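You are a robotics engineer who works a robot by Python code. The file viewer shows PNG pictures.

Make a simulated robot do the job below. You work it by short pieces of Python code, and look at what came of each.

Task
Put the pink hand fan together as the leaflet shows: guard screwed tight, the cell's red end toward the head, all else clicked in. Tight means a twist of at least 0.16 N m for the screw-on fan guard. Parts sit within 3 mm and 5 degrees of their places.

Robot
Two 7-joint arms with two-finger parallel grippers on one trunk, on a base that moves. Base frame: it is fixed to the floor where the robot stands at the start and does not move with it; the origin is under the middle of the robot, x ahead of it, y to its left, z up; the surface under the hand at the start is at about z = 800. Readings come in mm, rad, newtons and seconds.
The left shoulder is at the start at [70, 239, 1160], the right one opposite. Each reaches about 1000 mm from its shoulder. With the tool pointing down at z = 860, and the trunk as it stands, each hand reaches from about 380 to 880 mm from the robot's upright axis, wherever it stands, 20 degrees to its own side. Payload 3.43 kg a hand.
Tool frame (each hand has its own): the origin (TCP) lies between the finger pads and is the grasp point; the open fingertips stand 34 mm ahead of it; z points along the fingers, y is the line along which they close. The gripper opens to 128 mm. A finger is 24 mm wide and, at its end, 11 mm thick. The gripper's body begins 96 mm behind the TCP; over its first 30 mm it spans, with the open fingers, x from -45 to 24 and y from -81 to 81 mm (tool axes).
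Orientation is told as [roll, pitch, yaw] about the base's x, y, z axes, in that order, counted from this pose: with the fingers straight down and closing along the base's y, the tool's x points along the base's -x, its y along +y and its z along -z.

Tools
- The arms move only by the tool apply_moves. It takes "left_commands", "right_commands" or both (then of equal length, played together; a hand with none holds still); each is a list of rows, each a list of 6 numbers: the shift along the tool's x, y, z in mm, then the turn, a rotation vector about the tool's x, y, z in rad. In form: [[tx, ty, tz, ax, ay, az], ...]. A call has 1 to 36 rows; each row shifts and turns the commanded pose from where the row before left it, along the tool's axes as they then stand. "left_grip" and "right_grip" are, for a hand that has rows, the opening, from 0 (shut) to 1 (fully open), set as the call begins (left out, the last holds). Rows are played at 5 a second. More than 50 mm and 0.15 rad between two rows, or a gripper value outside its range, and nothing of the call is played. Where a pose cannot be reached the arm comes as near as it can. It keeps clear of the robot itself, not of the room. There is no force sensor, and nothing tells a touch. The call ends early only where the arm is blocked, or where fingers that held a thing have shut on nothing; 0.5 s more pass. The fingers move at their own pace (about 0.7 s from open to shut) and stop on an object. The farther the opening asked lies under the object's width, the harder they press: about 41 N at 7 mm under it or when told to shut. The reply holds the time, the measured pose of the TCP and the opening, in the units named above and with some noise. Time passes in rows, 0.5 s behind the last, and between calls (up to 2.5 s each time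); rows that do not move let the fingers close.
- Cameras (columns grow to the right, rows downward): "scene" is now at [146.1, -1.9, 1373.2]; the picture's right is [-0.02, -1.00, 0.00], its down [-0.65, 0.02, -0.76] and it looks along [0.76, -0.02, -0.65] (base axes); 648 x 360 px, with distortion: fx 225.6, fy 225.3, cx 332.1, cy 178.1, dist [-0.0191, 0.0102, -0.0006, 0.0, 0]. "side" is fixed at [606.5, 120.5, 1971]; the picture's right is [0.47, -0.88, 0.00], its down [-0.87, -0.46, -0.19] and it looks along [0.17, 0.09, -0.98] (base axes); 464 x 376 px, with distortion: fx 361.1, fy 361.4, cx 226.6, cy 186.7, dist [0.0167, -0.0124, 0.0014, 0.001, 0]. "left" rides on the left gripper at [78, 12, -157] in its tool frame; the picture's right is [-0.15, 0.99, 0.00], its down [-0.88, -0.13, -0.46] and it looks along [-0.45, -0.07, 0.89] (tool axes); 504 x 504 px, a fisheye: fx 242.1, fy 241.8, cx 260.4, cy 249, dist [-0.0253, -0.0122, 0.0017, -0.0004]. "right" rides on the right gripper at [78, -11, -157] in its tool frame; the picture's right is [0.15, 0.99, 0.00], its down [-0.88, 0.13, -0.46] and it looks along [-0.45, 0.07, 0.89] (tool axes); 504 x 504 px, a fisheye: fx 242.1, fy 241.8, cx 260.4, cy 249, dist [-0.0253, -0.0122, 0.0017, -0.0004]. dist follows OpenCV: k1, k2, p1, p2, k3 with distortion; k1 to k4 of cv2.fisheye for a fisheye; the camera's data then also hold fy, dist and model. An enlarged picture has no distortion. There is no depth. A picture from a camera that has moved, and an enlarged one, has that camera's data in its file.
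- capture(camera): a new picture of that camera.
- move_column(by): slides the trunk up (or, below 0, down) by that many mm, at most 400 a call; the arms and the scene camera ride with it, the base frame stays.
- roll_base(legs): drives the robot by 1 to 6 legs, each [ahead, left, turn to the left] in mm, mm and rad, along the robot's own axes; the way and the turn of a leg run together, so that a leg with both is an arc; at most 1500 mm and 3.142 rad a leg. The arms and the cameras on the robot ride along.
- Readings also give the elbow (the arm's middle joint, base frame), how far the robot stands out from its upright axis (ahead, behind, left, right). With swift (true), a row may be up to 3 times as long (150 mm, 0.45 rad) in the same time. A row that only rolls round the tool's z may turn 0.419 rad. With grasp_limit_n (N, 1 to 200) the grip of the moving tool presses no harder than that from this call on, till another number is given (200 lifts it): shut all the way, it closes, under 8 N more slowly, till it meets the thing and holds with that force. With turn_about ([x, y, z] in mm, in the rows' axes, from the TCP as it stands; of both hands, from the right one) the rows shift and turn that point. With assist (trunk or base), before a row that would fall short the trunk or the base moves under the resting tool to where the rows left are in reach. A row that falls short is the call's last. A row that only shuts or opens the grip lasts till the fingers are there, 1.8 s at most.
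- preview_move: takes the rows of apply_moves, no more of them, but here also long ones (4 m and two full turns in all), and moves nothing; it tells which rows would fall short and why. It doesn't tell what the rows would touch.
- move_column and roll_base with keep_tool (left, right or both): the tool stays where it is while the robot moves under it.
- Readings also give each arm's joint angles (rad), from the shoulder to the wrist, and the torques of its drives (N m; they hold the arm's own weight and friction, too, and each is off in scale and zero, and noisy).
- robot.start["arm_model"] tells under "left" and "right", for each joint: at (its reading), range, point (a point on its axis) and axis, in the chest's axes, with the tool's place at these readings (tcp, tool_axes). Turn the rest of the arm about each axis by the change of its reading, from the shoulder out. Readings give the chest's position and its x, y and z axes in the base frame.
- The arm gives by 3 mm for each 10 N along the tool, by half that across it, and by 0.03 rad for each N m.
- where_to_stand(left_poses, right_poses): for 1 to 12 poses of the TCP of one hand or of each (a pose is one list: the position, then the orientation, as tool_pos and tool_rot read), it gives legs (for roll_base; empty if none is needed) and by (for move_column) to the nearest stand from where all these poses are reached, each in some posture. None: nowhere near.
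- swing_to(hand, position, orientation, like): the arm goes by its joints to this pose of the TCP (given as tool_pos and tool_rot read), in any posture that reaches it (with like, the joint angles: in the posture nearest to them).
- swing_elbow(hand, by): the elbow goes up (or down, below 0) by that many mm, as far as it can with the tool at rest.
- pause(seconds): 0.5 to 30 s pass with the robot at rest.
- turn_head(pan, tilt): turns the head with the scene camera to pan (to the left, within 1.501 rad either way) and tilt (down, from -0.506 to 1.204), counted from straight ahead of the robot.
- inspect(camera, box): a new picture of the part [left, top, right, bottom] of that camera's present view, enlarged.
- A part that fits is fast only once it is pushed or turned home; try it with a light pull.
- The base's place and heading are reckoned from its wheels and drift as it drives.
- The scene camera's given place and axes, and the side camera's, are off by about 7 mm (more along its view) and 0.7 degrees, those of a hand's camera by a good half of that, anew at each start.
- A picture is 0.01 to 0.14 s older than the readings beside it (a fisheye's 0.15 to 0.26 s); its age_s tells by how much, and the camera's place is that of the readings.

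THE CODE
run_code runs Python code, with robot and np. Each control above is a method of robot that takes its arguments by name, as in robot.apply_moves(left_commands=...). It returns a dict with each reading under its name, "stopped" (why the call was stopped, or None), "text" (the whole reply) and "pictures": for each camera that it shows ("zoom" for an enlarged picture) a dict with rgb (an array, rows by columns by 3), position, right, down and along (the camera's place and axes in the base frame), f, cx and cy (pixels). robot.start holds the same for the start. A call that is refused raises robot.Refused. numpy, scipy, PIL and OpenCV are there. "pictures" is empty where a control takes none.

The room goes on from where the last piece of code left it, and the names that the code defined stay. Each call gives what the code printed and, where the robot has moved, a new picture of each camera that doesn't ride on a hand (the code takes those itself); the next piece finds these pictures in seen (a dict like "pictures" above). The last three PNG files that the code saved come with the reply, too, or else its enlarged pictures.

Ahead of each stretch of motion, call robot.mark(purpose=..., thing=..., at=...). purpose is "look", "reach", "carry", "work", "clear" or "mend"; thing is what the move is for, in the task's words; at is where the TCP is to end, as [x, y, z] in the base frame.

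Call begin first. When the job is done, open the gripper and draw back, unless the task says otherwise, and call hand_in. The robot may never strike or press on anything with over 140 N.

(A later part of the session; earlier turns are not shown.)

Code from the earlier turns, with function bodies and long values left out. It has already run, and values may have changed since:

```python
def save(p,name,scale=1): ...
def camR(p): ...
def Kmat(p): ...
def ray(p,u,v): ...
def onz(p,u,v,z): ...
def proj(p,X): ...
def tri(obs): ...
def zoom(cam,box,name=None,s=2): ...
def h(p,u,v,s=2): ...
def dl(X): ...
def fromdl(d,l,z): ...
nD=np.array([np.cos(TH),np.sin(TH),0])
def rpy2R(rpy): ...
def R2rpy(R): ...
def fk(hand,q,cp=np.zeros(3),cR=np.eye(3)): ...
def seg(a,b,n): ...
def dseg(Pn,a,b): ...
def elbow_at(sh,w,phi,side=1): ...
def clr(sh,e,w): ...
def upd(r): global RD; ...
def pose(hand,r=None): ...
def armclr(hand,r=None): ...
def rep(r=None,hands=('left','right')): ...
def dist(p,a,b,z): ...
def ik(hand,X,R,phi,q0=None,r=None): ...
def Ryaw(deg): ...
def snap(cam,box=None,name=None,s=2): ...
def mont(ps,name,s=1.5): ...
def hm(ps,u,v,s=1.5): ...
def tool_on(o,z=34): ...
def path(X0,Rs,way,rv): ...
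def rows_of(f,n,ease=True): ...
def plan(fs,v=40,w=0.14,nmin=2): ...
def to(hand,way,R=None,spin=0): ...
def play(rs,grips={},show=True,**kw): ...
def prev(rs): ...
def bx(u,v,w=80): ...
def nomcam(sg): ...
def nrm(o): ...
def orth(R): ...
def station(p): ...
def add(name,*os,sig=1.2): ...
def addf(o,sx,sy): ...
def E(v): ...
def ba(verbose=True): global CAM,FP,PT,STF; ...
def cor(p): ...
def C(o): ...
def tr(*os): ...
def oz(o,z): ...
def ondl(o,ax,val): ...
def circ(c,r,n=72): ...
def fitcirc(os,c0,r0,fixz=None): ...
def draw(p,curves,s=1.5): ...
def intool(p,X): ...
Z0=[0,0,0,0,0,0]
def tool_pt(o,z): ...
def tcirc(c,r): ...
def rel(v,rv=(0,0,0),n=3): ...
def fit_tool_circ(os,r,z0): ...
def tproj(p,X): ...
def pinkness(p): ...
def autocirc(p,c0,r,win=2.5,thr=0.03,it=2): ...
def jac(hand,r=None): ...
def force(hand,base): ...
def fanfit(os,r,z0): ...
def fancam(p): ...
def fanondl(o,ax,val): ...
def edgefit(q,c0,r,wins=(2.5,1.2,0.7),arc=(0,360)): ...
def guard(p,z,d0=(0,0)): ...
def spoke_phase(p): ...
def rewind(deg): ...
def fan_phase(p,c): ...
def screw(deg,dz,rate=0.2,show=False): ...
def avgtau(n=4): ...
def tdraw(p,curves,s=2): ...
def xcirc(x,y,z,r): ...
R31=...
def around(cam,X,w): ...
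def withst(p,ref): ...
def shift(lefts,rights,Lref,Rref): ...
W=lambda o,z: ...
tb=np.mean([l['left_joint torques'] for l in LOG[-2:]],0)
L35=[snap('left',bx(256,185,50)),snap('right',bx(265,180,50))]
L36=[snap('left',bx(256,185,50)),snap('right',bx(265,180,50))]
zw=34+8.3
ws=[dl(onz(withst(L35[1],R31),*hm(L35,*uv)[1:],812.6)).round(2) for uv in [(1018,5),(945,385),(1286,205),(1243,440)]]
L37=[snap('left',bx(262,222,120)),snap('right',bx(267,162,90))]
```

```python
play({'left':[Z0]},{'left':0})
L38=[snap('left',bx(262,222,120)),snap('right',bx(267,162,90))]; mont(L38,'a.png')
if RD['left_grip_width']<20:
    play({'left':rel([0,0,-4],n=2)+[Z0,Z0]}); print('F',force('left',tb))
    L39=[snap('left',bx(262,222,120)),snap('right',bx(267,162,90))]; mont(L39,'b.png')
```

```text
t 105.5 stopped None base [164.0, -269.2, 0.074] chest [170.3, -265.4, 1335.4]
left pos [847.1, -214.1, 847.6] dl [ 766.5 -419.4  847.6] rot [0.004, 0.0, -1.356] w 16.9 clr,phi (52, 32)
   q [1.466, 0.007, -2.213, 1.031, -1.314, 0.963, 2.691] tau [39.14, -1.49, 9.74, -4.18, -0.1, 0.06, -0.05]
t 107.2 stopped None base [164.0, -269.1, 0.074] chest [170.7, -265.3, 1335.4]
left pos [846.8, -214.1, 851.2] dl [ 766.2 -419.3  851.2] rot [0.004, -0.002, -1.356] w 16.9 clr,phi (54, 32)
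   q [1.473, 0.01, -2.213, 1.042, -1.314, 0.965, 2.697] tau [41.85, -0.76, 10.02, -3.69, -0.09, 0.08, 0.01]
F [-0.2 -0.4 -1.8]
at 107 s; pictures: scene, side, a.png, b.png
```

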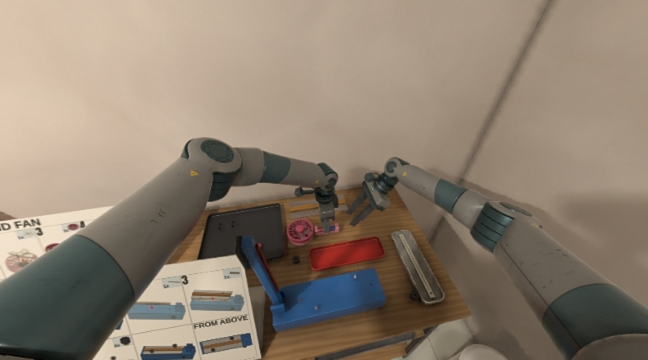

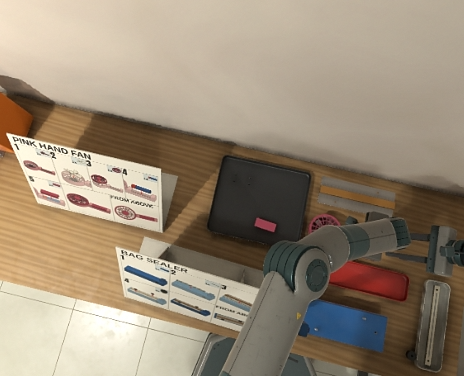

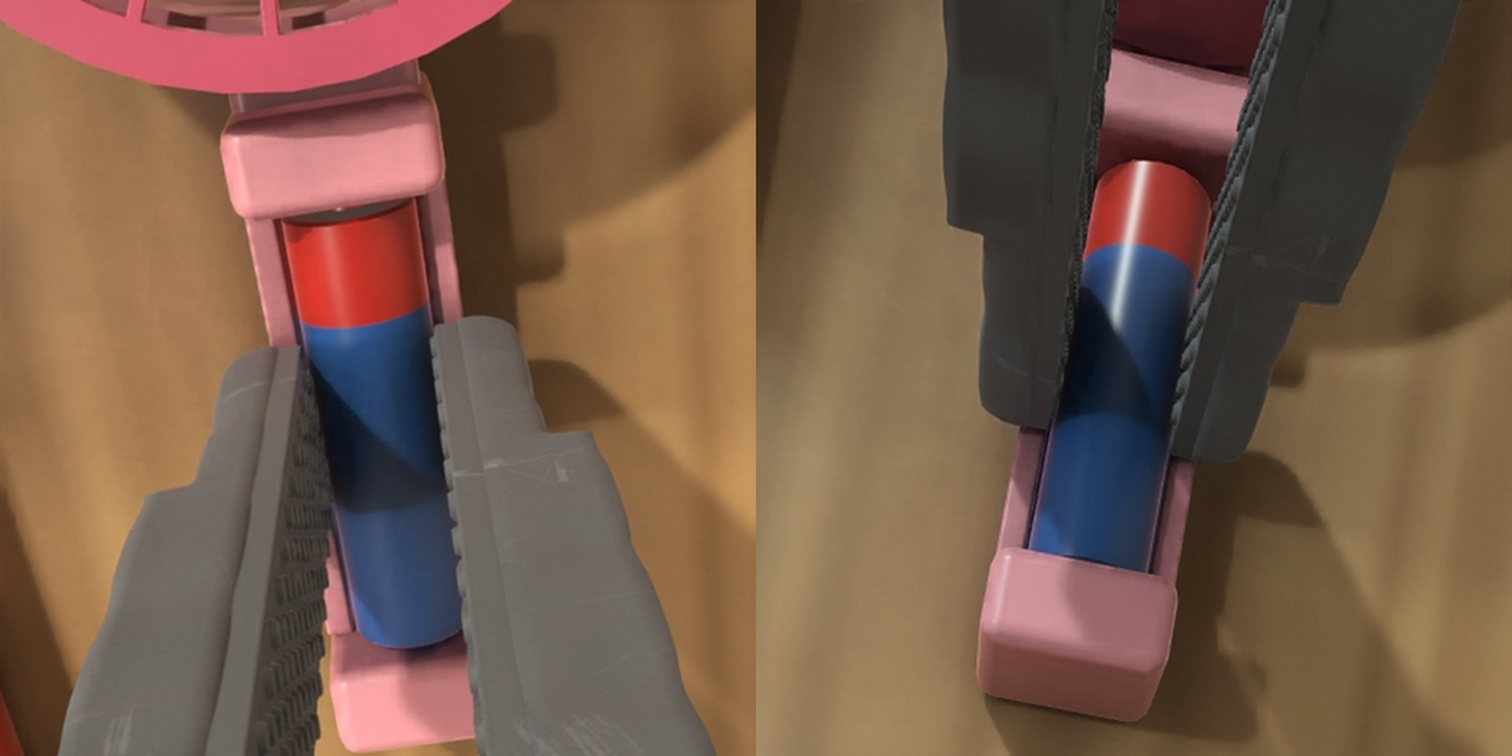

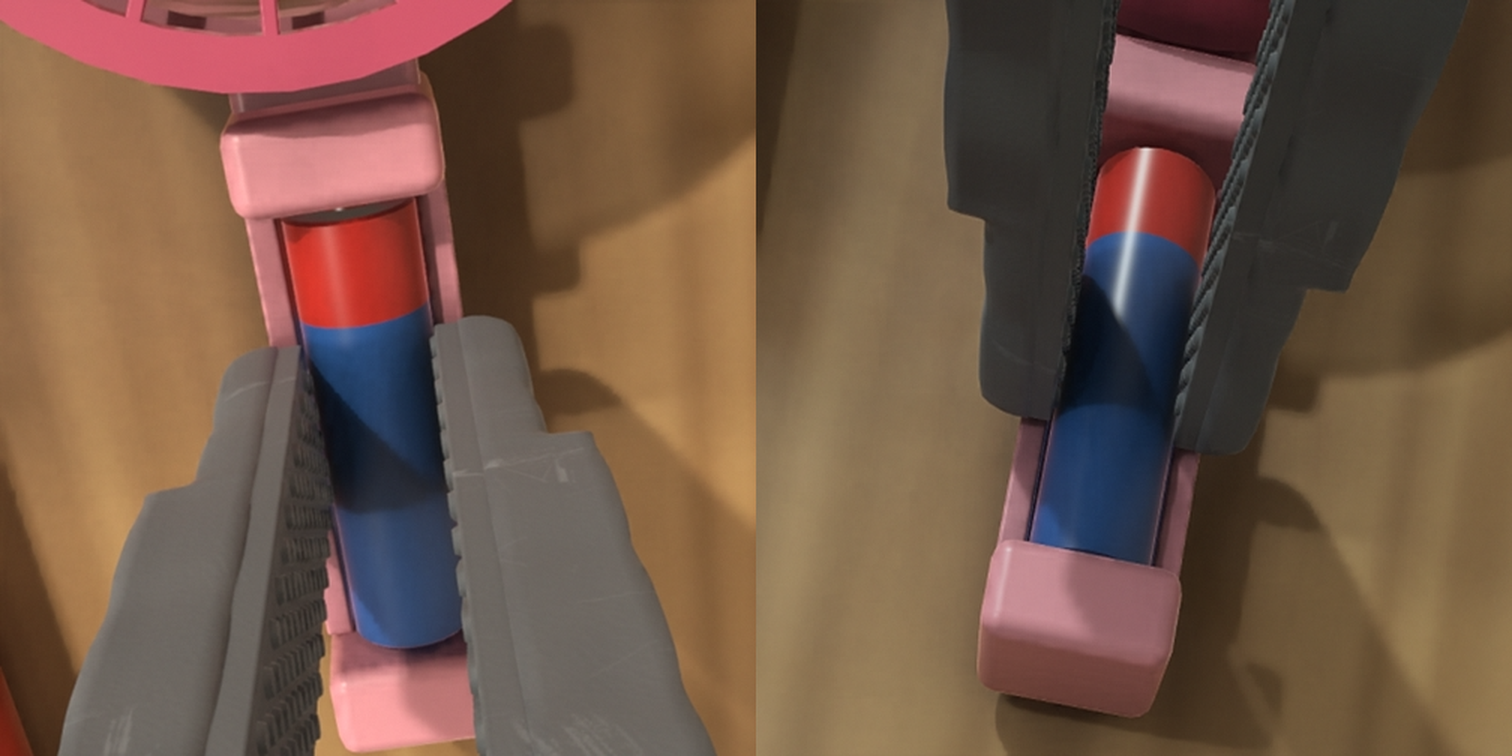

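```python
robot.mark(purpose='clear',thing='cell',at=fromdl(766,-418,885).round().tolist())
play({'left':rel([0,0,3.8],n=2)},show=False)
play({'left':[Z0]},{'left':48})
cv=np.array([dl(PT[n]) for n in ('cov_fl','cov_fr','cov_nl','cov_nr')]); print(cv); CV=cv.mean(0); dv=cv[0]+cv[2]-cv[1]-cv[3]; yc=180+np.degrees(np.arctan2(dv[1],dv[0])); print(CV,yc)
robot.mark(purpose='reach',thing='cell cover',at=fromdl(CV[0],CV[1],843).round().tolist())
rs=plan({'left':to('left',[fromdl(766,-417,880),fromdl(762,-370,912),fromdl(746,-190,912),fromdl(CV[0],CV[1],876)],Ryaw(yc))},v=38)
rs['left']+=[Z0,Z0]
if RD['left_grip_width']>40 and prev(rs):
    play(rs)
    L40=snap('left',bx(262,215,120),'a.png'); R40=snap('right',bx(267,162,90),'b.png'); R40b=[snap('right',bx(360,125,70)),snap('right',bx(370,250,80))]; mont(R40b,'c.png')
```

```text
t 108.9 stopped None base [164.0, -269.2, 0.074] chest [170.5, -265.3, 1335.4]
left pos [846.3, -212.7, 849.1] dl [ 766.1 -417.8  849.1] rot [0.003, -0.002, -1.356] w 47.8 clr,phi (52, 32)
   q [1.466, 0.007, -2.211, 1.031, -1.312, 0.965, 2.691] tau [40.04, -1.96, 9.73, -3.93, 0.03, 0.1, -0.1]
[[ 758.355 -104.286  816.242]
 [ 751.148 -169.436  816.637]
 [ 731.934 -101.036  815.414]
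 [ 724.715 -166.489  816.427]]
[ 741.538 -135.312  816.18 ] 263.696947239439
every row is in reach
t 112.6 stopped None base [164.0, -269.1, 0.074] chest [170.3, -264.1, 1333.0]
left pos [751.2, 53.3, 875.8] dl [ 740.6 -136.5  875.8] rot [0.003, 0.001, -1.428] w 47.8 clr,phi (109, 28)
   q [1.56, 0.66, -2.183, 1.621, -1.625, 0.951, 2.62] tau [33.75, -1.18, 11.66, -0.48, 0.0, 0.12, -0.02]
at 113 s; pictures: scene, side, a.png, b.png, c.png
```

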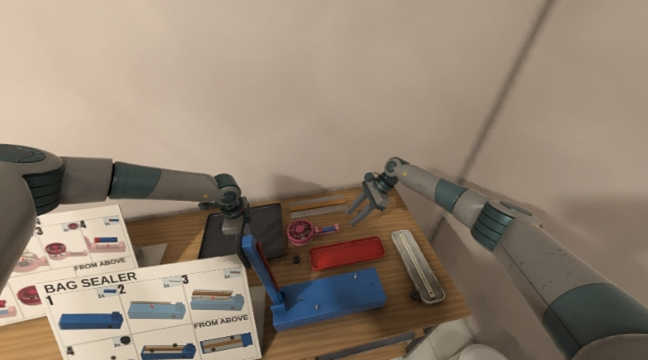

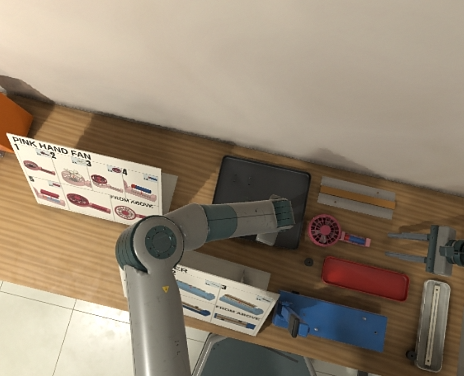

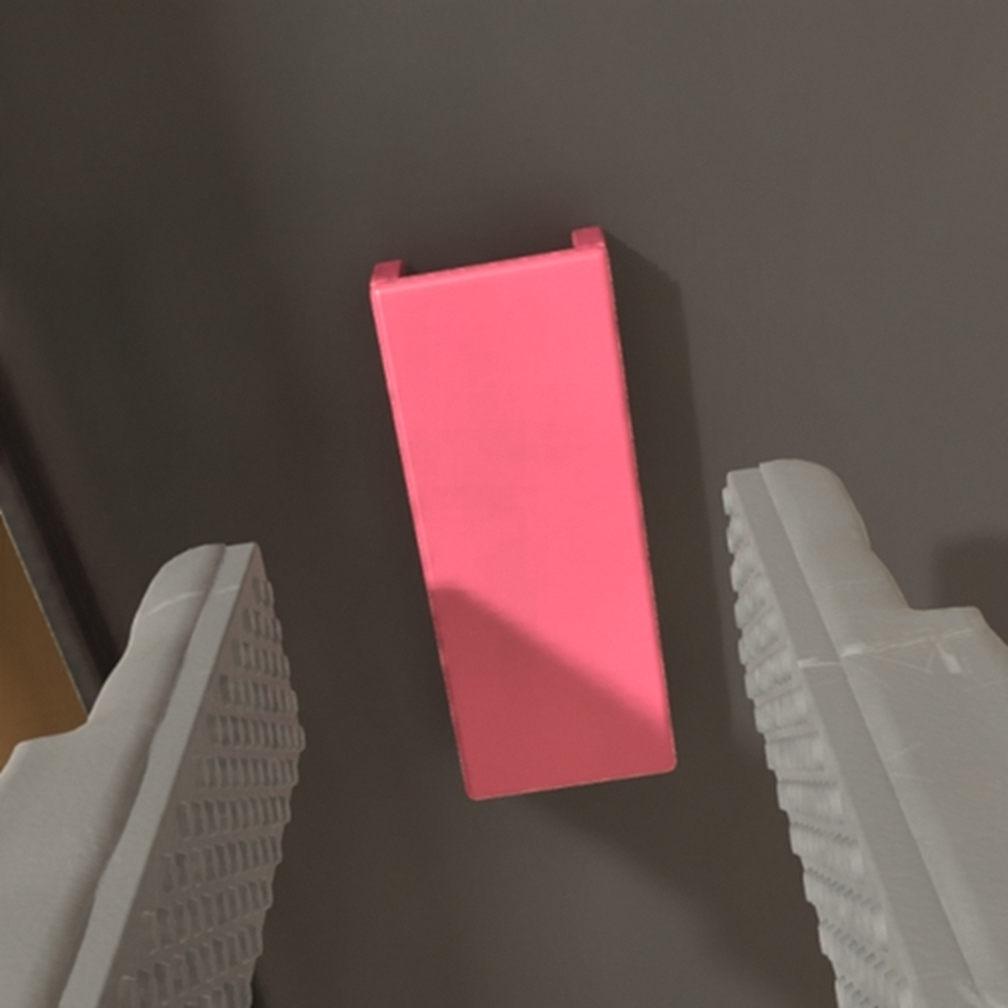

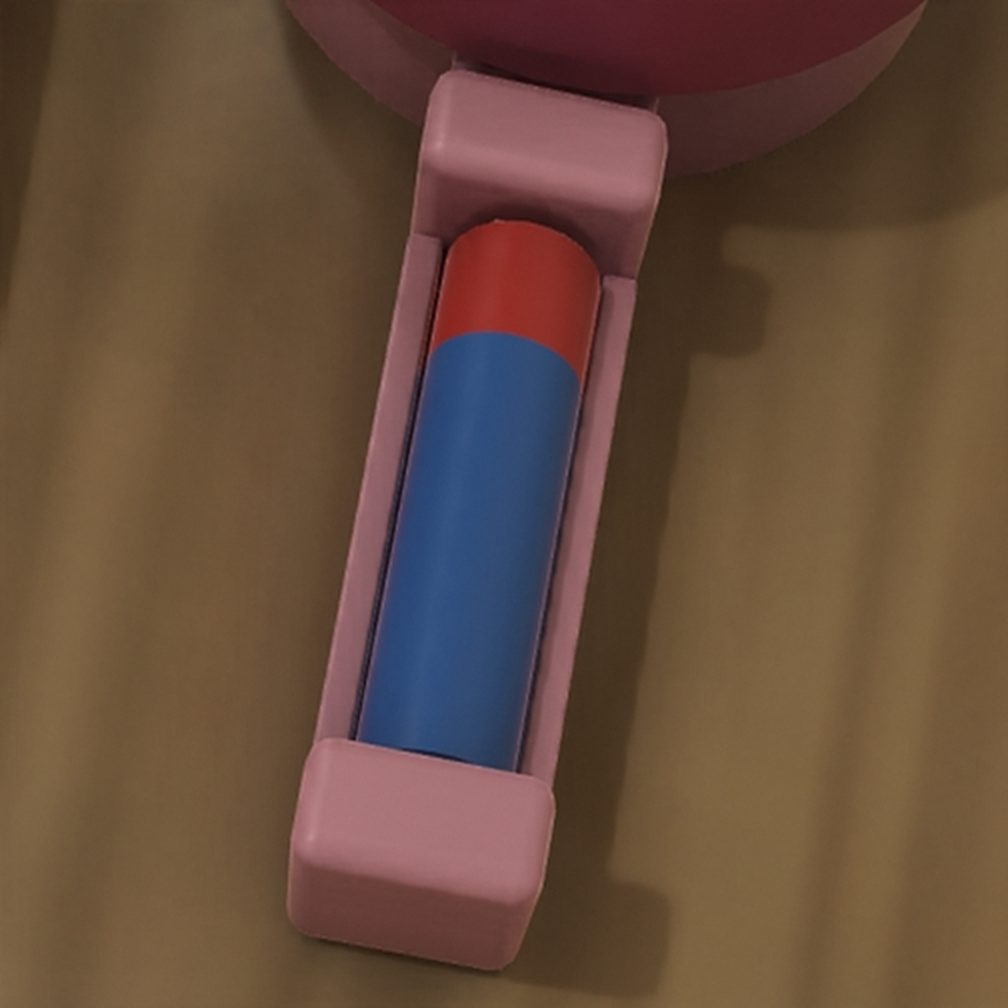

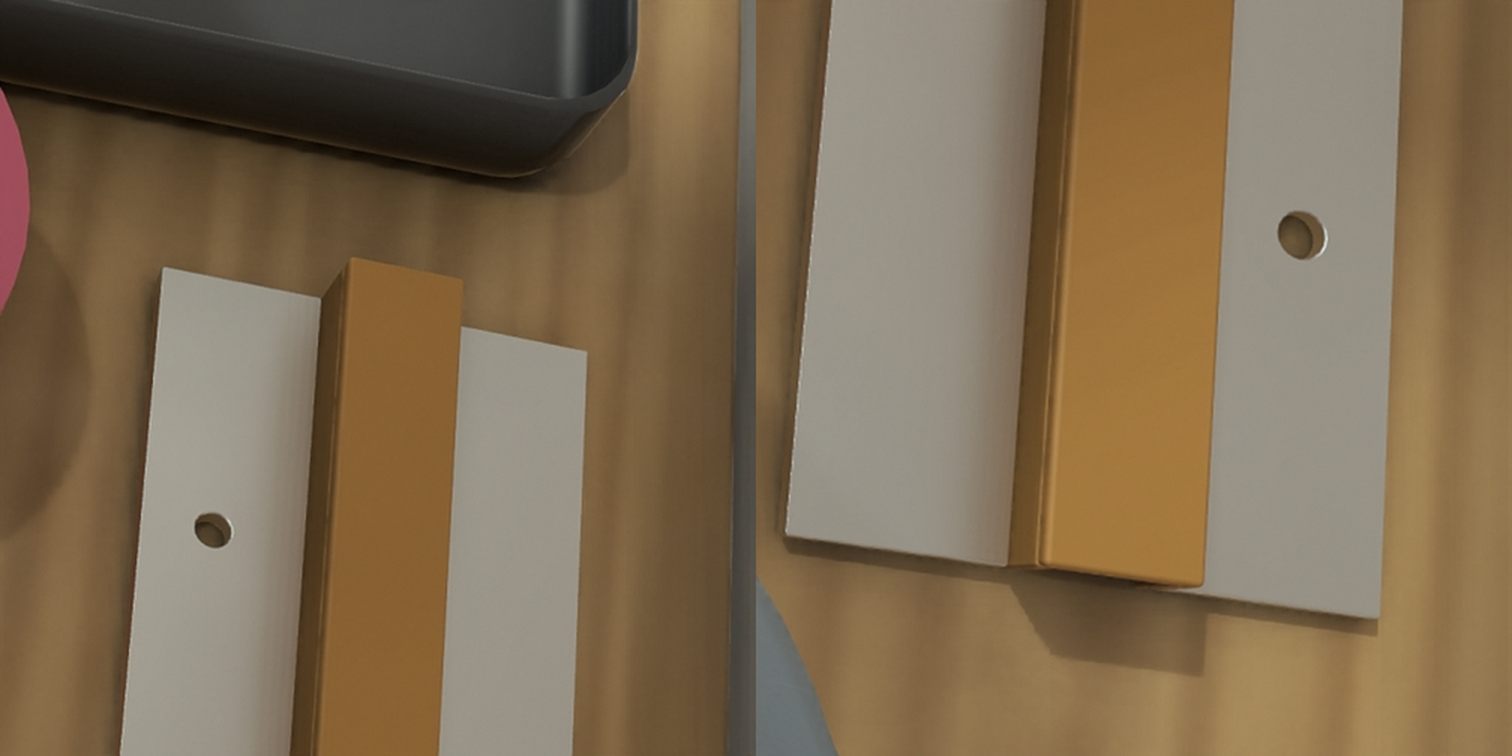

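```python
add('hole1',hm(R40b,213,530));add('pl_c1',hm(R40b,162,267));add('pl_c4',hm(R40b,587,352));add('hole2',hm(R40b,1303,235));add('pl_c2',hm(R40b,785,534));add('pl_c3',hm(R40b,1379,617))
cos=[h(L40,370,286),h(L40,608,246),h(L40,470,801),h(L40,679,769)]
for n,o in zip(('cov_nl','cov_fl','cov_nr','cov_fr'),cos): add(n,o,sig=3)
ba(False)
cvt=np.array([intool(L40,PT[n]) for n in ('cov_nl','cov_fl','cov_nr','cov_fr')]); print(cvt)
ct=np.array([tool_pt(o,cvt[:,2].mean()) for o in cos]); print(ct,ct.mean(0)); dv=ct[0]+ct[1]-ct[2]-ct[3]; da=np.arctan2(dv[1],dv[0]); print(np.degrees(da))
print('foot',tool_pt(h(L40,375,264),ct[0,2]+12.5),tool_pt(h(L40,602,226),ct[0,2]+12.5))
bw=np.array([oz(h(R40,*uv),812.6) for uv in [(409,233),(636,281),(315,738),(553,785)]]); print(bw)
dv=bw[0]+bw[1]-bw[2]-bw[3]; dv/=np.linalg.norm(dv); YB=180+np.degrees(np.arctan2(dv[1],dv[0])); BC=bw[:2].mean(0)-33.15*dv; print(BC,YB)
print('blocks',oz(h(R40,543,129),825.6),oz(h(R40,425,818),825.6), 'end edge',oz(h(R40,435,756),825.4))
```

```text
rms 0.36 0.71 pad [11.762  0.814 34.062]
left [  72.901    9.646 -152.907] +- [0.45  0.313 0.551] rot [ 0.001 -0.005  0.006] +- [0.002 0.001 0.001]
right [  80.99   -12.243 -153.754] +- [0.425 0.378 0.588] rot [ 0.004  0.001 -0.01 ] +- [0.002 0.002 0.001]
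[[ 32.088 -10.801  59.931]
 [ 31.858  15.831  59.203]
 [-33.574 -10.662  58.828]
 [-33.539  15.945  58.696]]
[[ 31.066 -10.694  59.165]
 [ 31.29   16.089  59.165]
 [-34.438  -9.973  59.165]
 [-34.019  16.796  59.165]] [-1.525  3.055 59.165]
-0.6250523424594483
foot [ 31.017 -10.844  71.665] [31.202 16.066 71.665]
[[ 753.  -386.7  812.6]
 [ 779.8 -387.5  812.6]
 [ 751.1 -449.   812.6]
 [ 778.  -449.9  812.6]]
[ 765.417 -420.235  812.6  ] 268.30046347141615
blocks [ 766.1 -380.8  825.6] [ 764.  -461.6  825.6] end edge [ 764.1 -454.6  825.4]
at 113 s; pictures: none, as the robot has not moved
```

```python
play({'left':rel([-1.4,3.0,33],[0,0,-0.01],n=4)+[Z0]})
play({'left':[Z0]},{'left':0},grasp_limit_n=200)
L41=snap('left',bx(262,222,120),'c.png')
robot.mark(purpose='carry',thing='cell cover onto the handle',at=fromdl(BC[0],BC[1],852).round().tolist())
rs=plan({'left':to('left',[fromdl(742,-140,875),fromdl(748,-200,915),fromdl(762,-380,915),fromdl(BC[0],BC[1],876)],Ryaw(YB))},v=36)
rs['left']+=[Z0,Z0]
if 23<RD['left_grip_width']<28 and prev(rs):
    play(rs)
    L42=snap('left',bx(262,222,120),'a.png'); R42=snap('right',bx(267,157,100),'b.png')
```

```text
t 113.8 stopped None base [164.0, -269.2, 0.074] chest [170.4, -264.1, 1333.0]
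left pos [754.9, 52.9, 843.3] dl [ 744.1 -137.8  843.3] rot [0.0, 0.001, -1.42] w 47.8 clr,phi (95, 29)
   q [1.496, 0.632, -2.178, 1.552, -1.635, 0.916, 2.608] tau [34.29, -0.01, 12.17, -0.29, -0.05, -0.06, 0.01]
t 114.9 stopped None base [164.0, -269.2, 0.074] chest [170.3, -264.0, 1333.0]
left pos [755.0, 52.6, 843.0] dl [ 744.1 -138.1  843. ] rot [-0.002, 0.001, -1.42] w 26.0 clr,phi (96, 29)
   q [1.496, 0.63, -2.176, 1.548, -1.634, 0.918, 2.606] tau [34.68, 1.35, 11.43, -0.63, 0.01, -0.08, -0.04]
every row is in reach
t 119.1 stopped None base [164.0, -269.2, 0.074] chest [170.3, -266.2, 1336.4]
left pos [847.0, -215.7, 875.0] dl [ 766.  -420.9  875. ] rot [0.004, 0.005, -1.341] w 26.0 clr,phi (56, 21)
   q [1.442, 0.059, -2.035, 1.075, -1.468, 1.094, 2.745] tau [41.27, -0.76, 11.02, -1.37, -0.03, -0.03, -0.08]
at 119 s; pictures: scene, side, c.png, a.png, b.png
```

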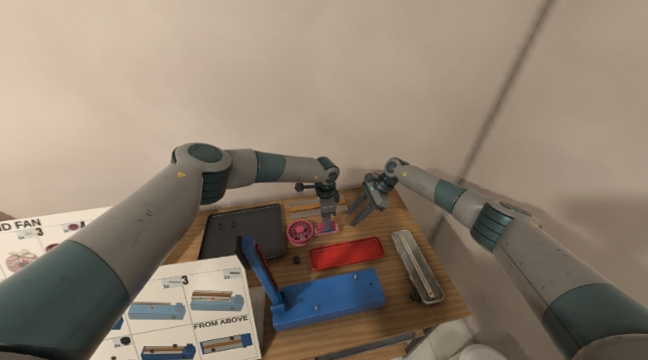

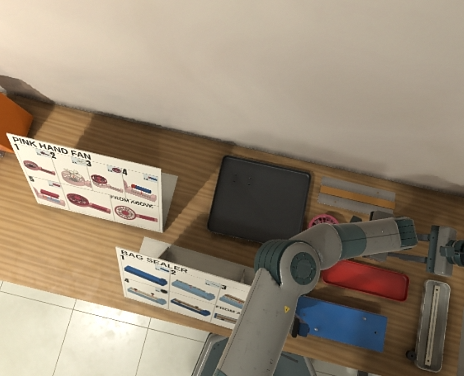

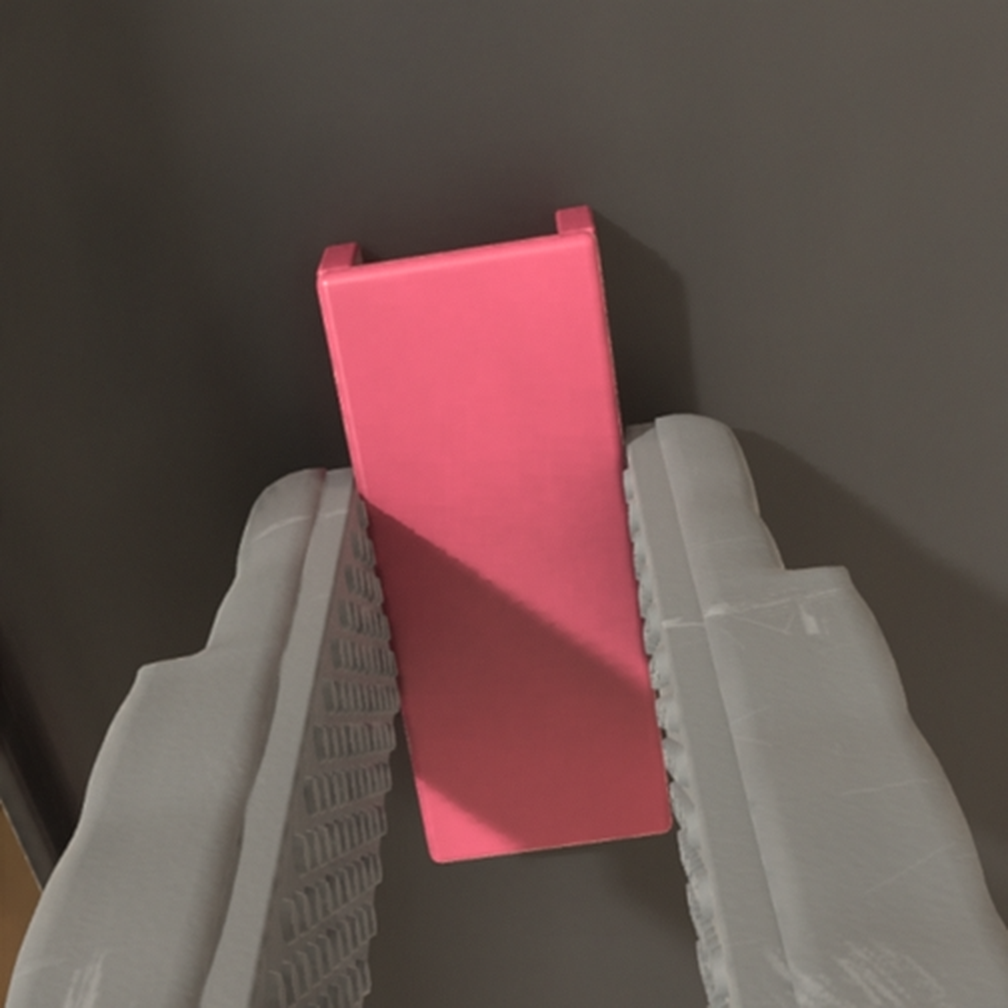

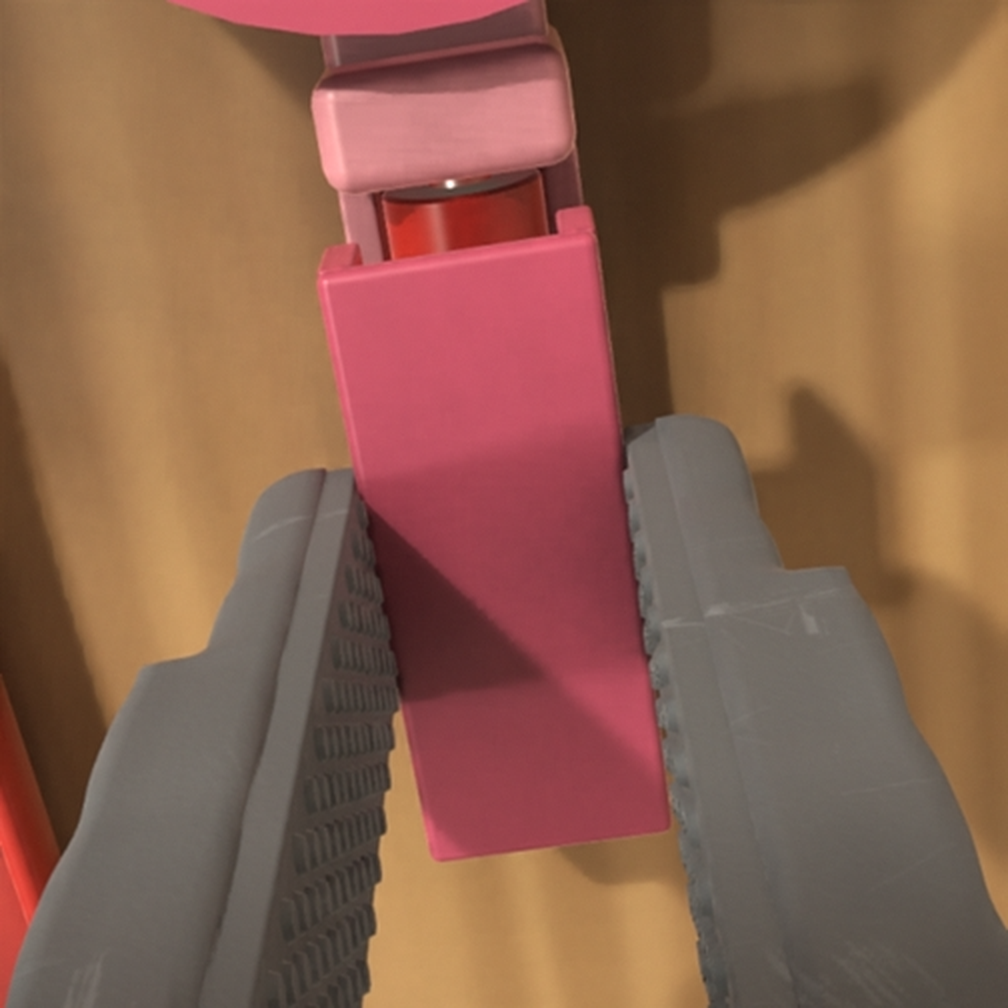

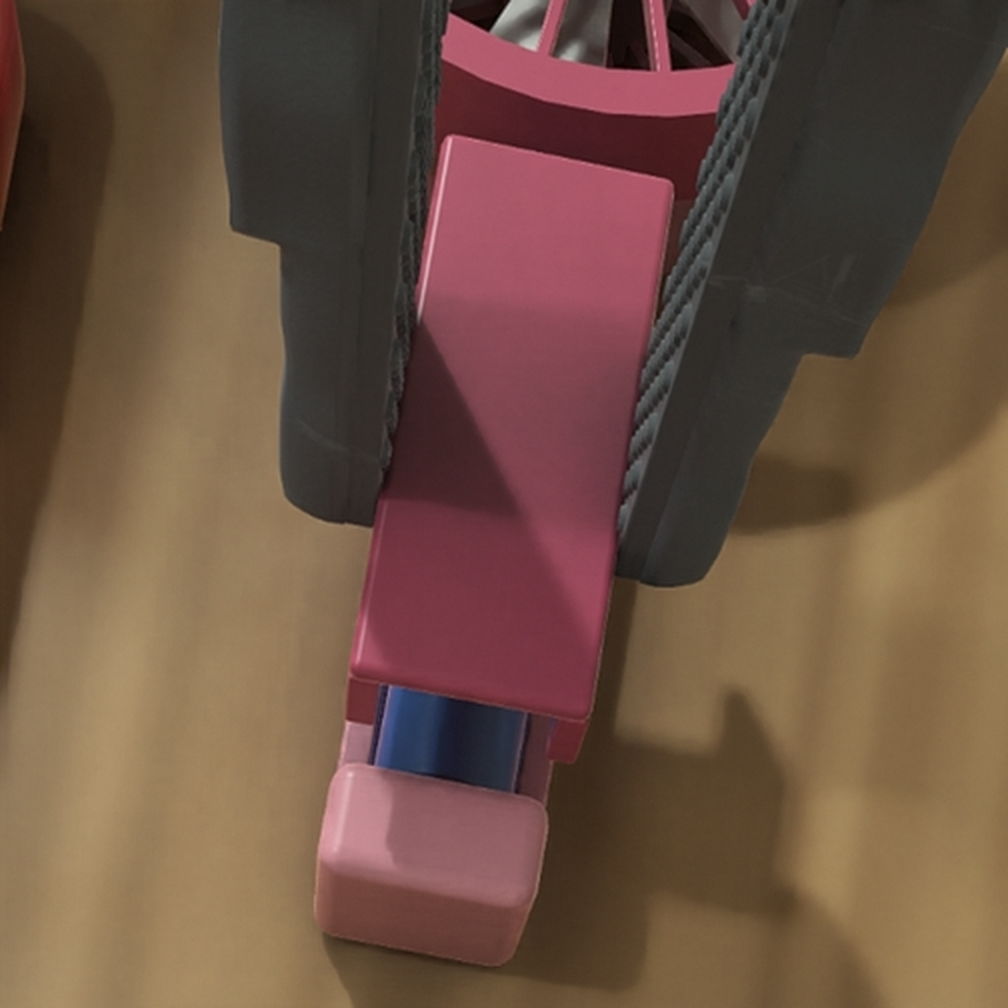

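```python
L42b=[around('left',PT['nut'],50),around('left',(PT['hole1']+PT['pl_c1'])/2+15*nD,84)]
R42b=[snap('right',bx(360,125,70)),snap('right',bx(370,250,80))]
L42c=[snap('left',bx(256,185,50)),snap('right',bx(265,180,50))]
mont(L42b,'a.png');mont(R42b,'b.png');mont(L42c,'c.png')
```

```text
at 119 s; pictures: a.png, b.png, c.png
```

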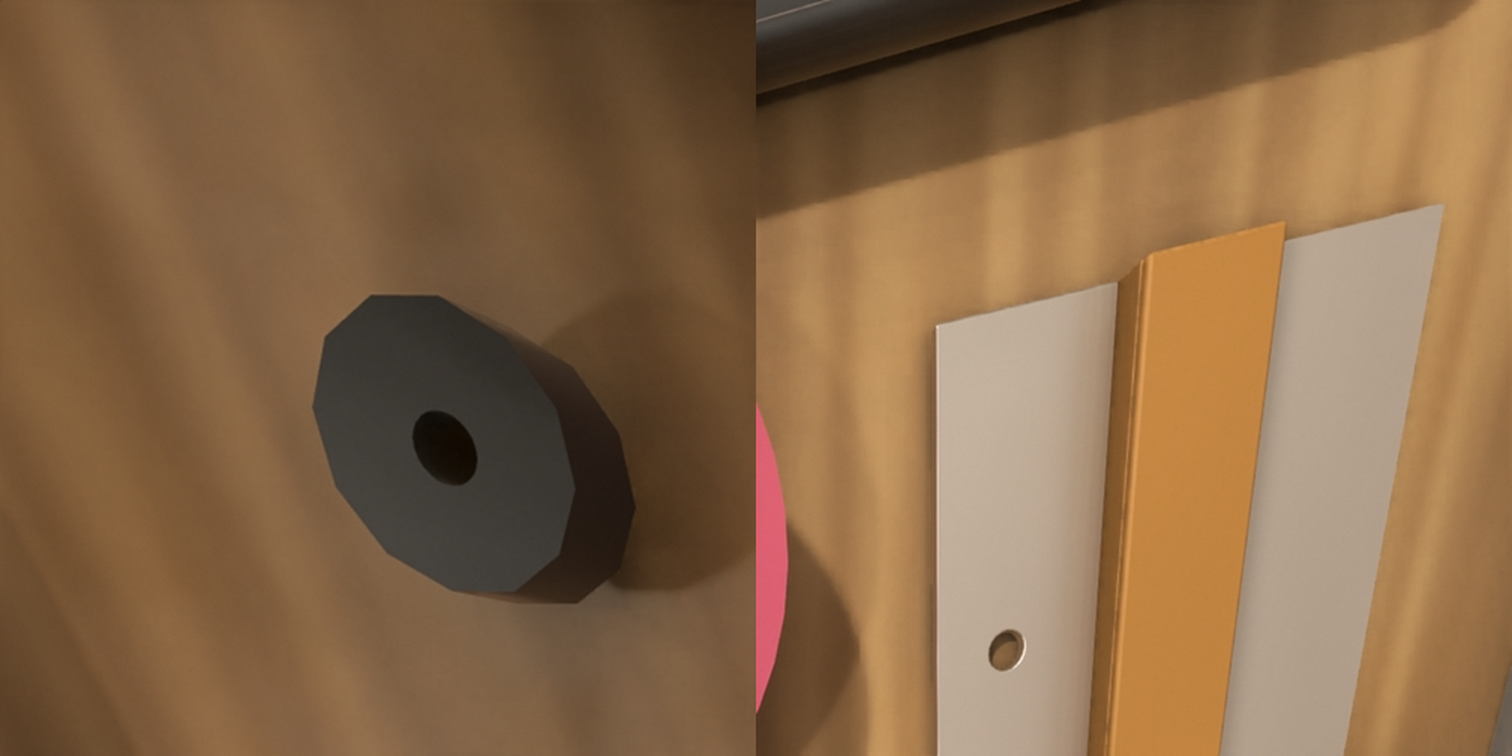

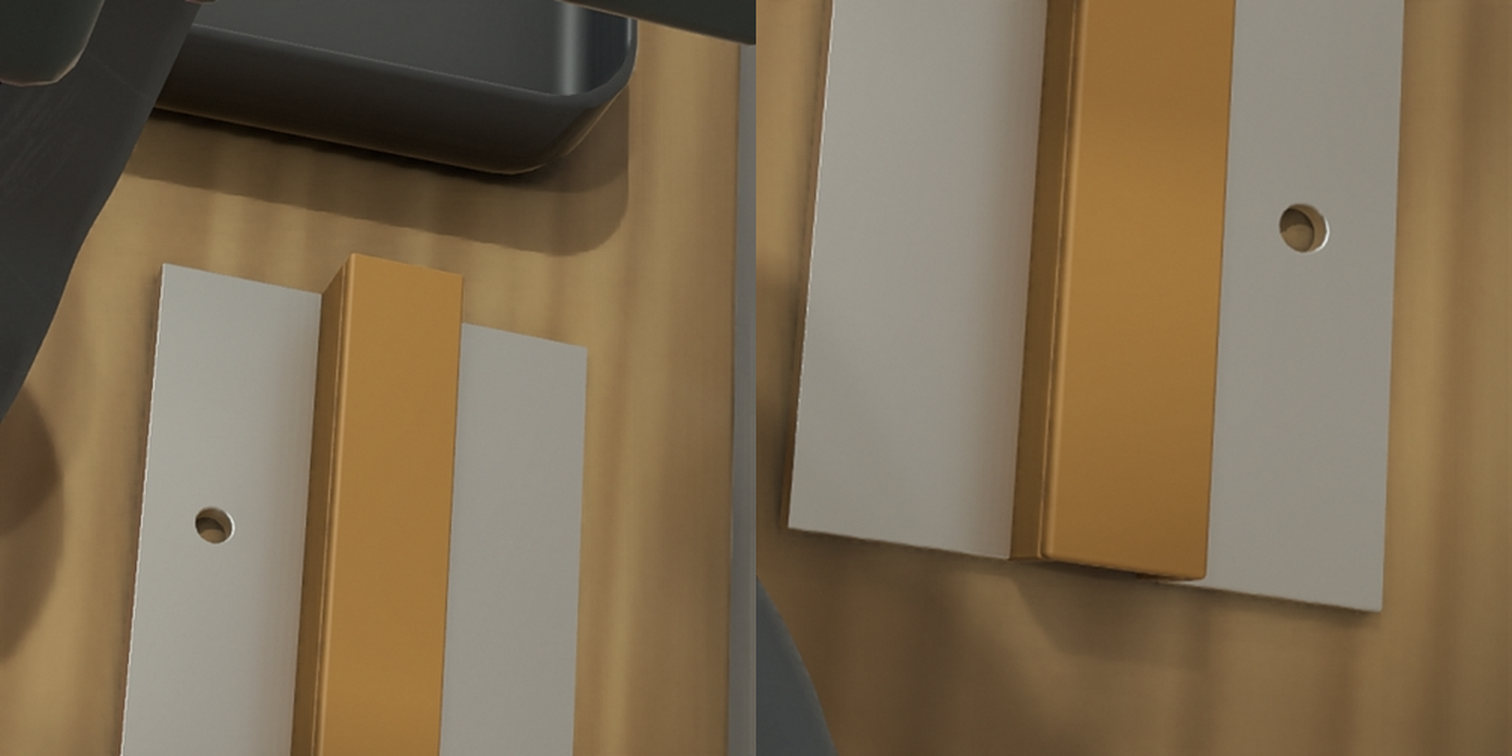

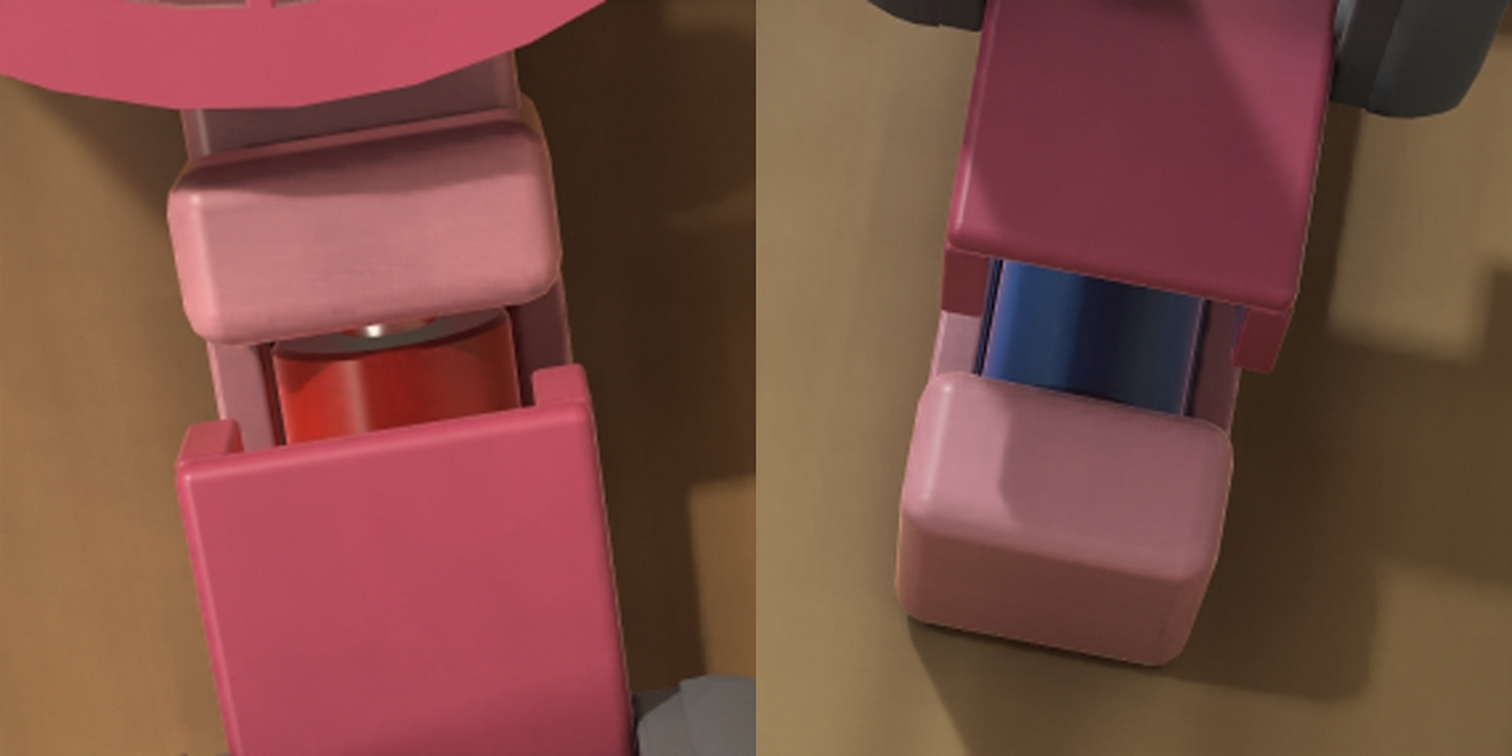

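```python
add('nut',hm(L42b,445,448)); add('hole1',hm(L42b,1007,650)); add('pl_c1',hm(L42b,936,324)); add('pl_c4',hm(L42b,1444,203))
add('hole1',hm(R42b,214,525));add('pl_c1',hm(R42b,163,263));add('pl_c4',hm(R42b,587,348));add('hole2',hm(R42b,1304,228));add('pl_c2',hm(R42b,787,526));add('pl_c3',hm(R42b,1382,611))
ba(False)
lo=[hm(L42c,176,464),hm(L42c,591,399),h(L42,431,863),h(L42,672,829)]; ro=[h(R42,442,133),h(R42,675,180),hm(L42c,946,243),hm(L42c,1295,309)]
cw=[tr(a,b) for a,b in zip(lo,ro)]; print(cw); cw=np.array([c[0] for c in cw]); dv=cw[0]+cw[1]-cw[2]-cw[3]; print('cover',cw.mean(0),180+np.degrees(np.arctan2(dv[1],dv[0])))
bw=np.array([oz(h(R40,*uv),812.6) for uv in [(409,233),(636,281),(315,738),(553,785)]])
dv=bw[0]+bw[1]-bw[2]-bw[3]; dv/=np.linalg.norm(dv); YB=180+np.degrees(np.arctan2(dv[1],dv[0])); BC=bw[:2].mean(0)-33.15*dv; print('bay',BC,YB)
print('blk1 edge',oz(hm(L42c,378,324),825.4),'end edge',oz(hm(L42c,1077,394),825.4),'walls',oz(hm(L42c,206,350),812.6),oz(hm(L42c,566,315),812.6))
Xs,Rs=STF[station(L42)]; print(dl(Xs),R2rpy(Rs))
```

```text
rms 0.36 0.71 pad [11.753  0.78  34.115]
left [  72.848    9.647 -152.716] +- [0.437 0.306 0.535] rot [ 0.001 -0.005  0.006] +- [0.002 0.001 0.001]
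right [  80.949  -12.276 -153.553] +- [0.419 0.369 0.577] rot [ 0.004  0.002 -0.01 ] +- [0.002 0.002 0.001]
[(array([ 753.1, -388. ,  848. ]), [0.25, 0.25]), (array([ 779.9, -388.6,  848.4]), [0.04, 0.04]), (array([ 751.4, -454.1,  847.5]), [0.09, 0.09]), (array([ 778.3, -454.6,  847.5]), [0.08, 0.08])]
cover [ 765.675 -421.325  847.85 ] 268.56898746494744
bay [ 765.365 -420.135  812.6  ] 268.2977348972878
blk1 edge [ 766.5 -385.8  825.4] end edge [ 763.5 -454.1  825.4] walls [ 752.8 -387.6  812.6] [ 779.8 -389.9  812.6]
[ 765.723 -421.85   875.447] [ 0.003  0.004 -1.342]
at 119 s; pictures: none, as the robot has not moved
```

```python
play({'left':rel(Rs.T@fromdl(-0.4,1.2,-8.5),[0,0,0.004],n=2)+[Z0,Z0]})
L43=[snap('left',bx(256,185,50)),snap('right',bx(265,180,50))]; mont(L43,'a.png')
```

```text
t 120.0 stopped None base [164.0, -269.2, 0.074] chest [170.3, -266.3, 1336.4]
left pos [847.1, -214.1, 867.5] dl [ 766.5 -419.4  867.5] rot [0.004, 0.005, -1.343] w 26.0 clr,phi (52, 21)
   q [1.428, 0.058, -2.039, 1.065, -1.471, 1.087, 2.74] tau [40.13, -2.05, 10.69, -1.85, -0.06, -0.01, 0.02]
at 120 s; pictures: scene, side, a.png
```

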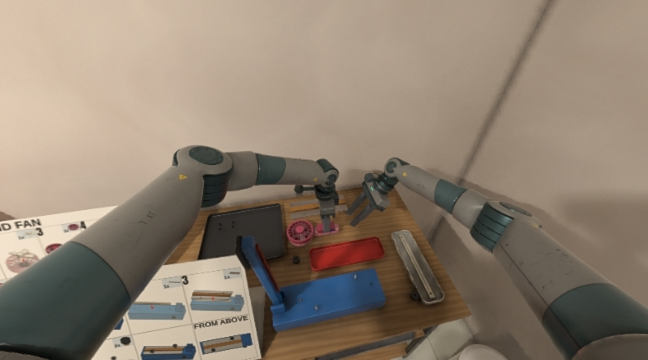

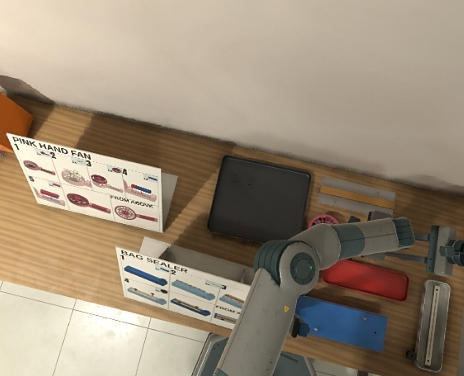

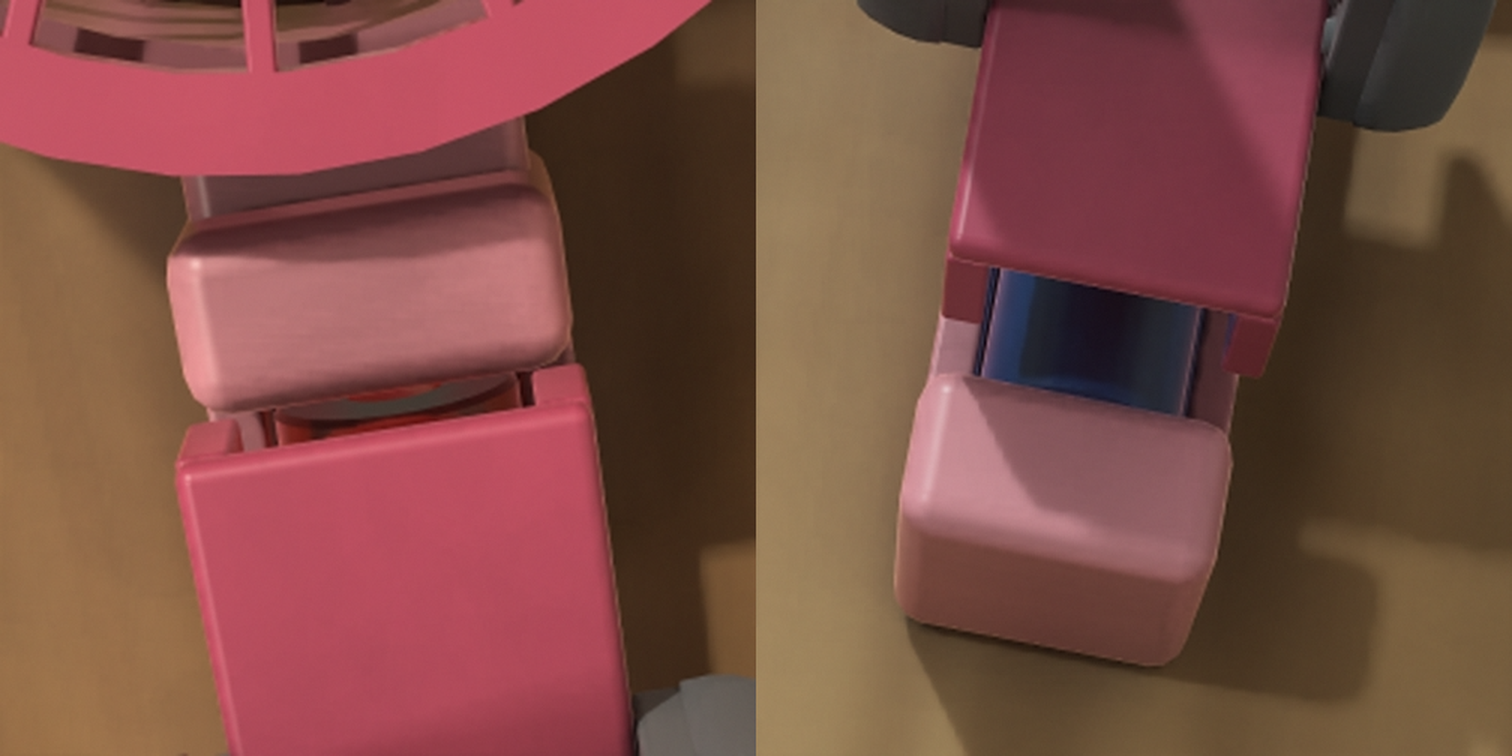

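```python
def covshift(M,l1,l2,r1,r2):
    t=shift([(W(hm(L42c,190,197),824.8),hm(M,*l1)),(W(hm(L42c,527,42),834.3),hm(M,*l2))],[(W(hm(L42c,941,309),835.2),hm(M,*r1)),(W(hm(L42c,1273,373),835.2),hm(M,*r2))],L42,R42)
    print('cover',cw.mean(0)+t); return t
t=covshift(L43,(190,263),(539,107),(941,316),(1261,378))
```

```text
shift [-0.02  3.14 -7.86] [ 1.1 -0.4  0.4  0.3  0.8  0.4  1.   0.2]
cover [ 765.652 -418.185  839.986]
at 120 s; pictures: none, as the robot has not moved
```

```python
play({'left':rel(Rs.T@fromdl(-0.35,-1.6,-0.8),n=2)+[Z0,Z0]})
L44=[snap('left',bx(256,185,50)),snap('right',bx(265,180,50))]; mont(L44,'a.png')
```

```text
t 121.0 stopped None base [164.0, -269.2, 0.074] chest [170.3, -266.2, 1336.4]
left pos [846.1, -216.4, 866.8] dl [ 765.  -421.4  866.8] rot [0.002, 0.005, -1.343] w 26.0 clr,phi (51, 21)
   q [1.426, 0.056, -2.039, 1.061, -1.471, 1.087, 2.74] tau [39.99, -2.38, 11.3, -2.61, 0.04, 0.09, -0.07]
at 121 s; pictures: scene, side, a.png
```

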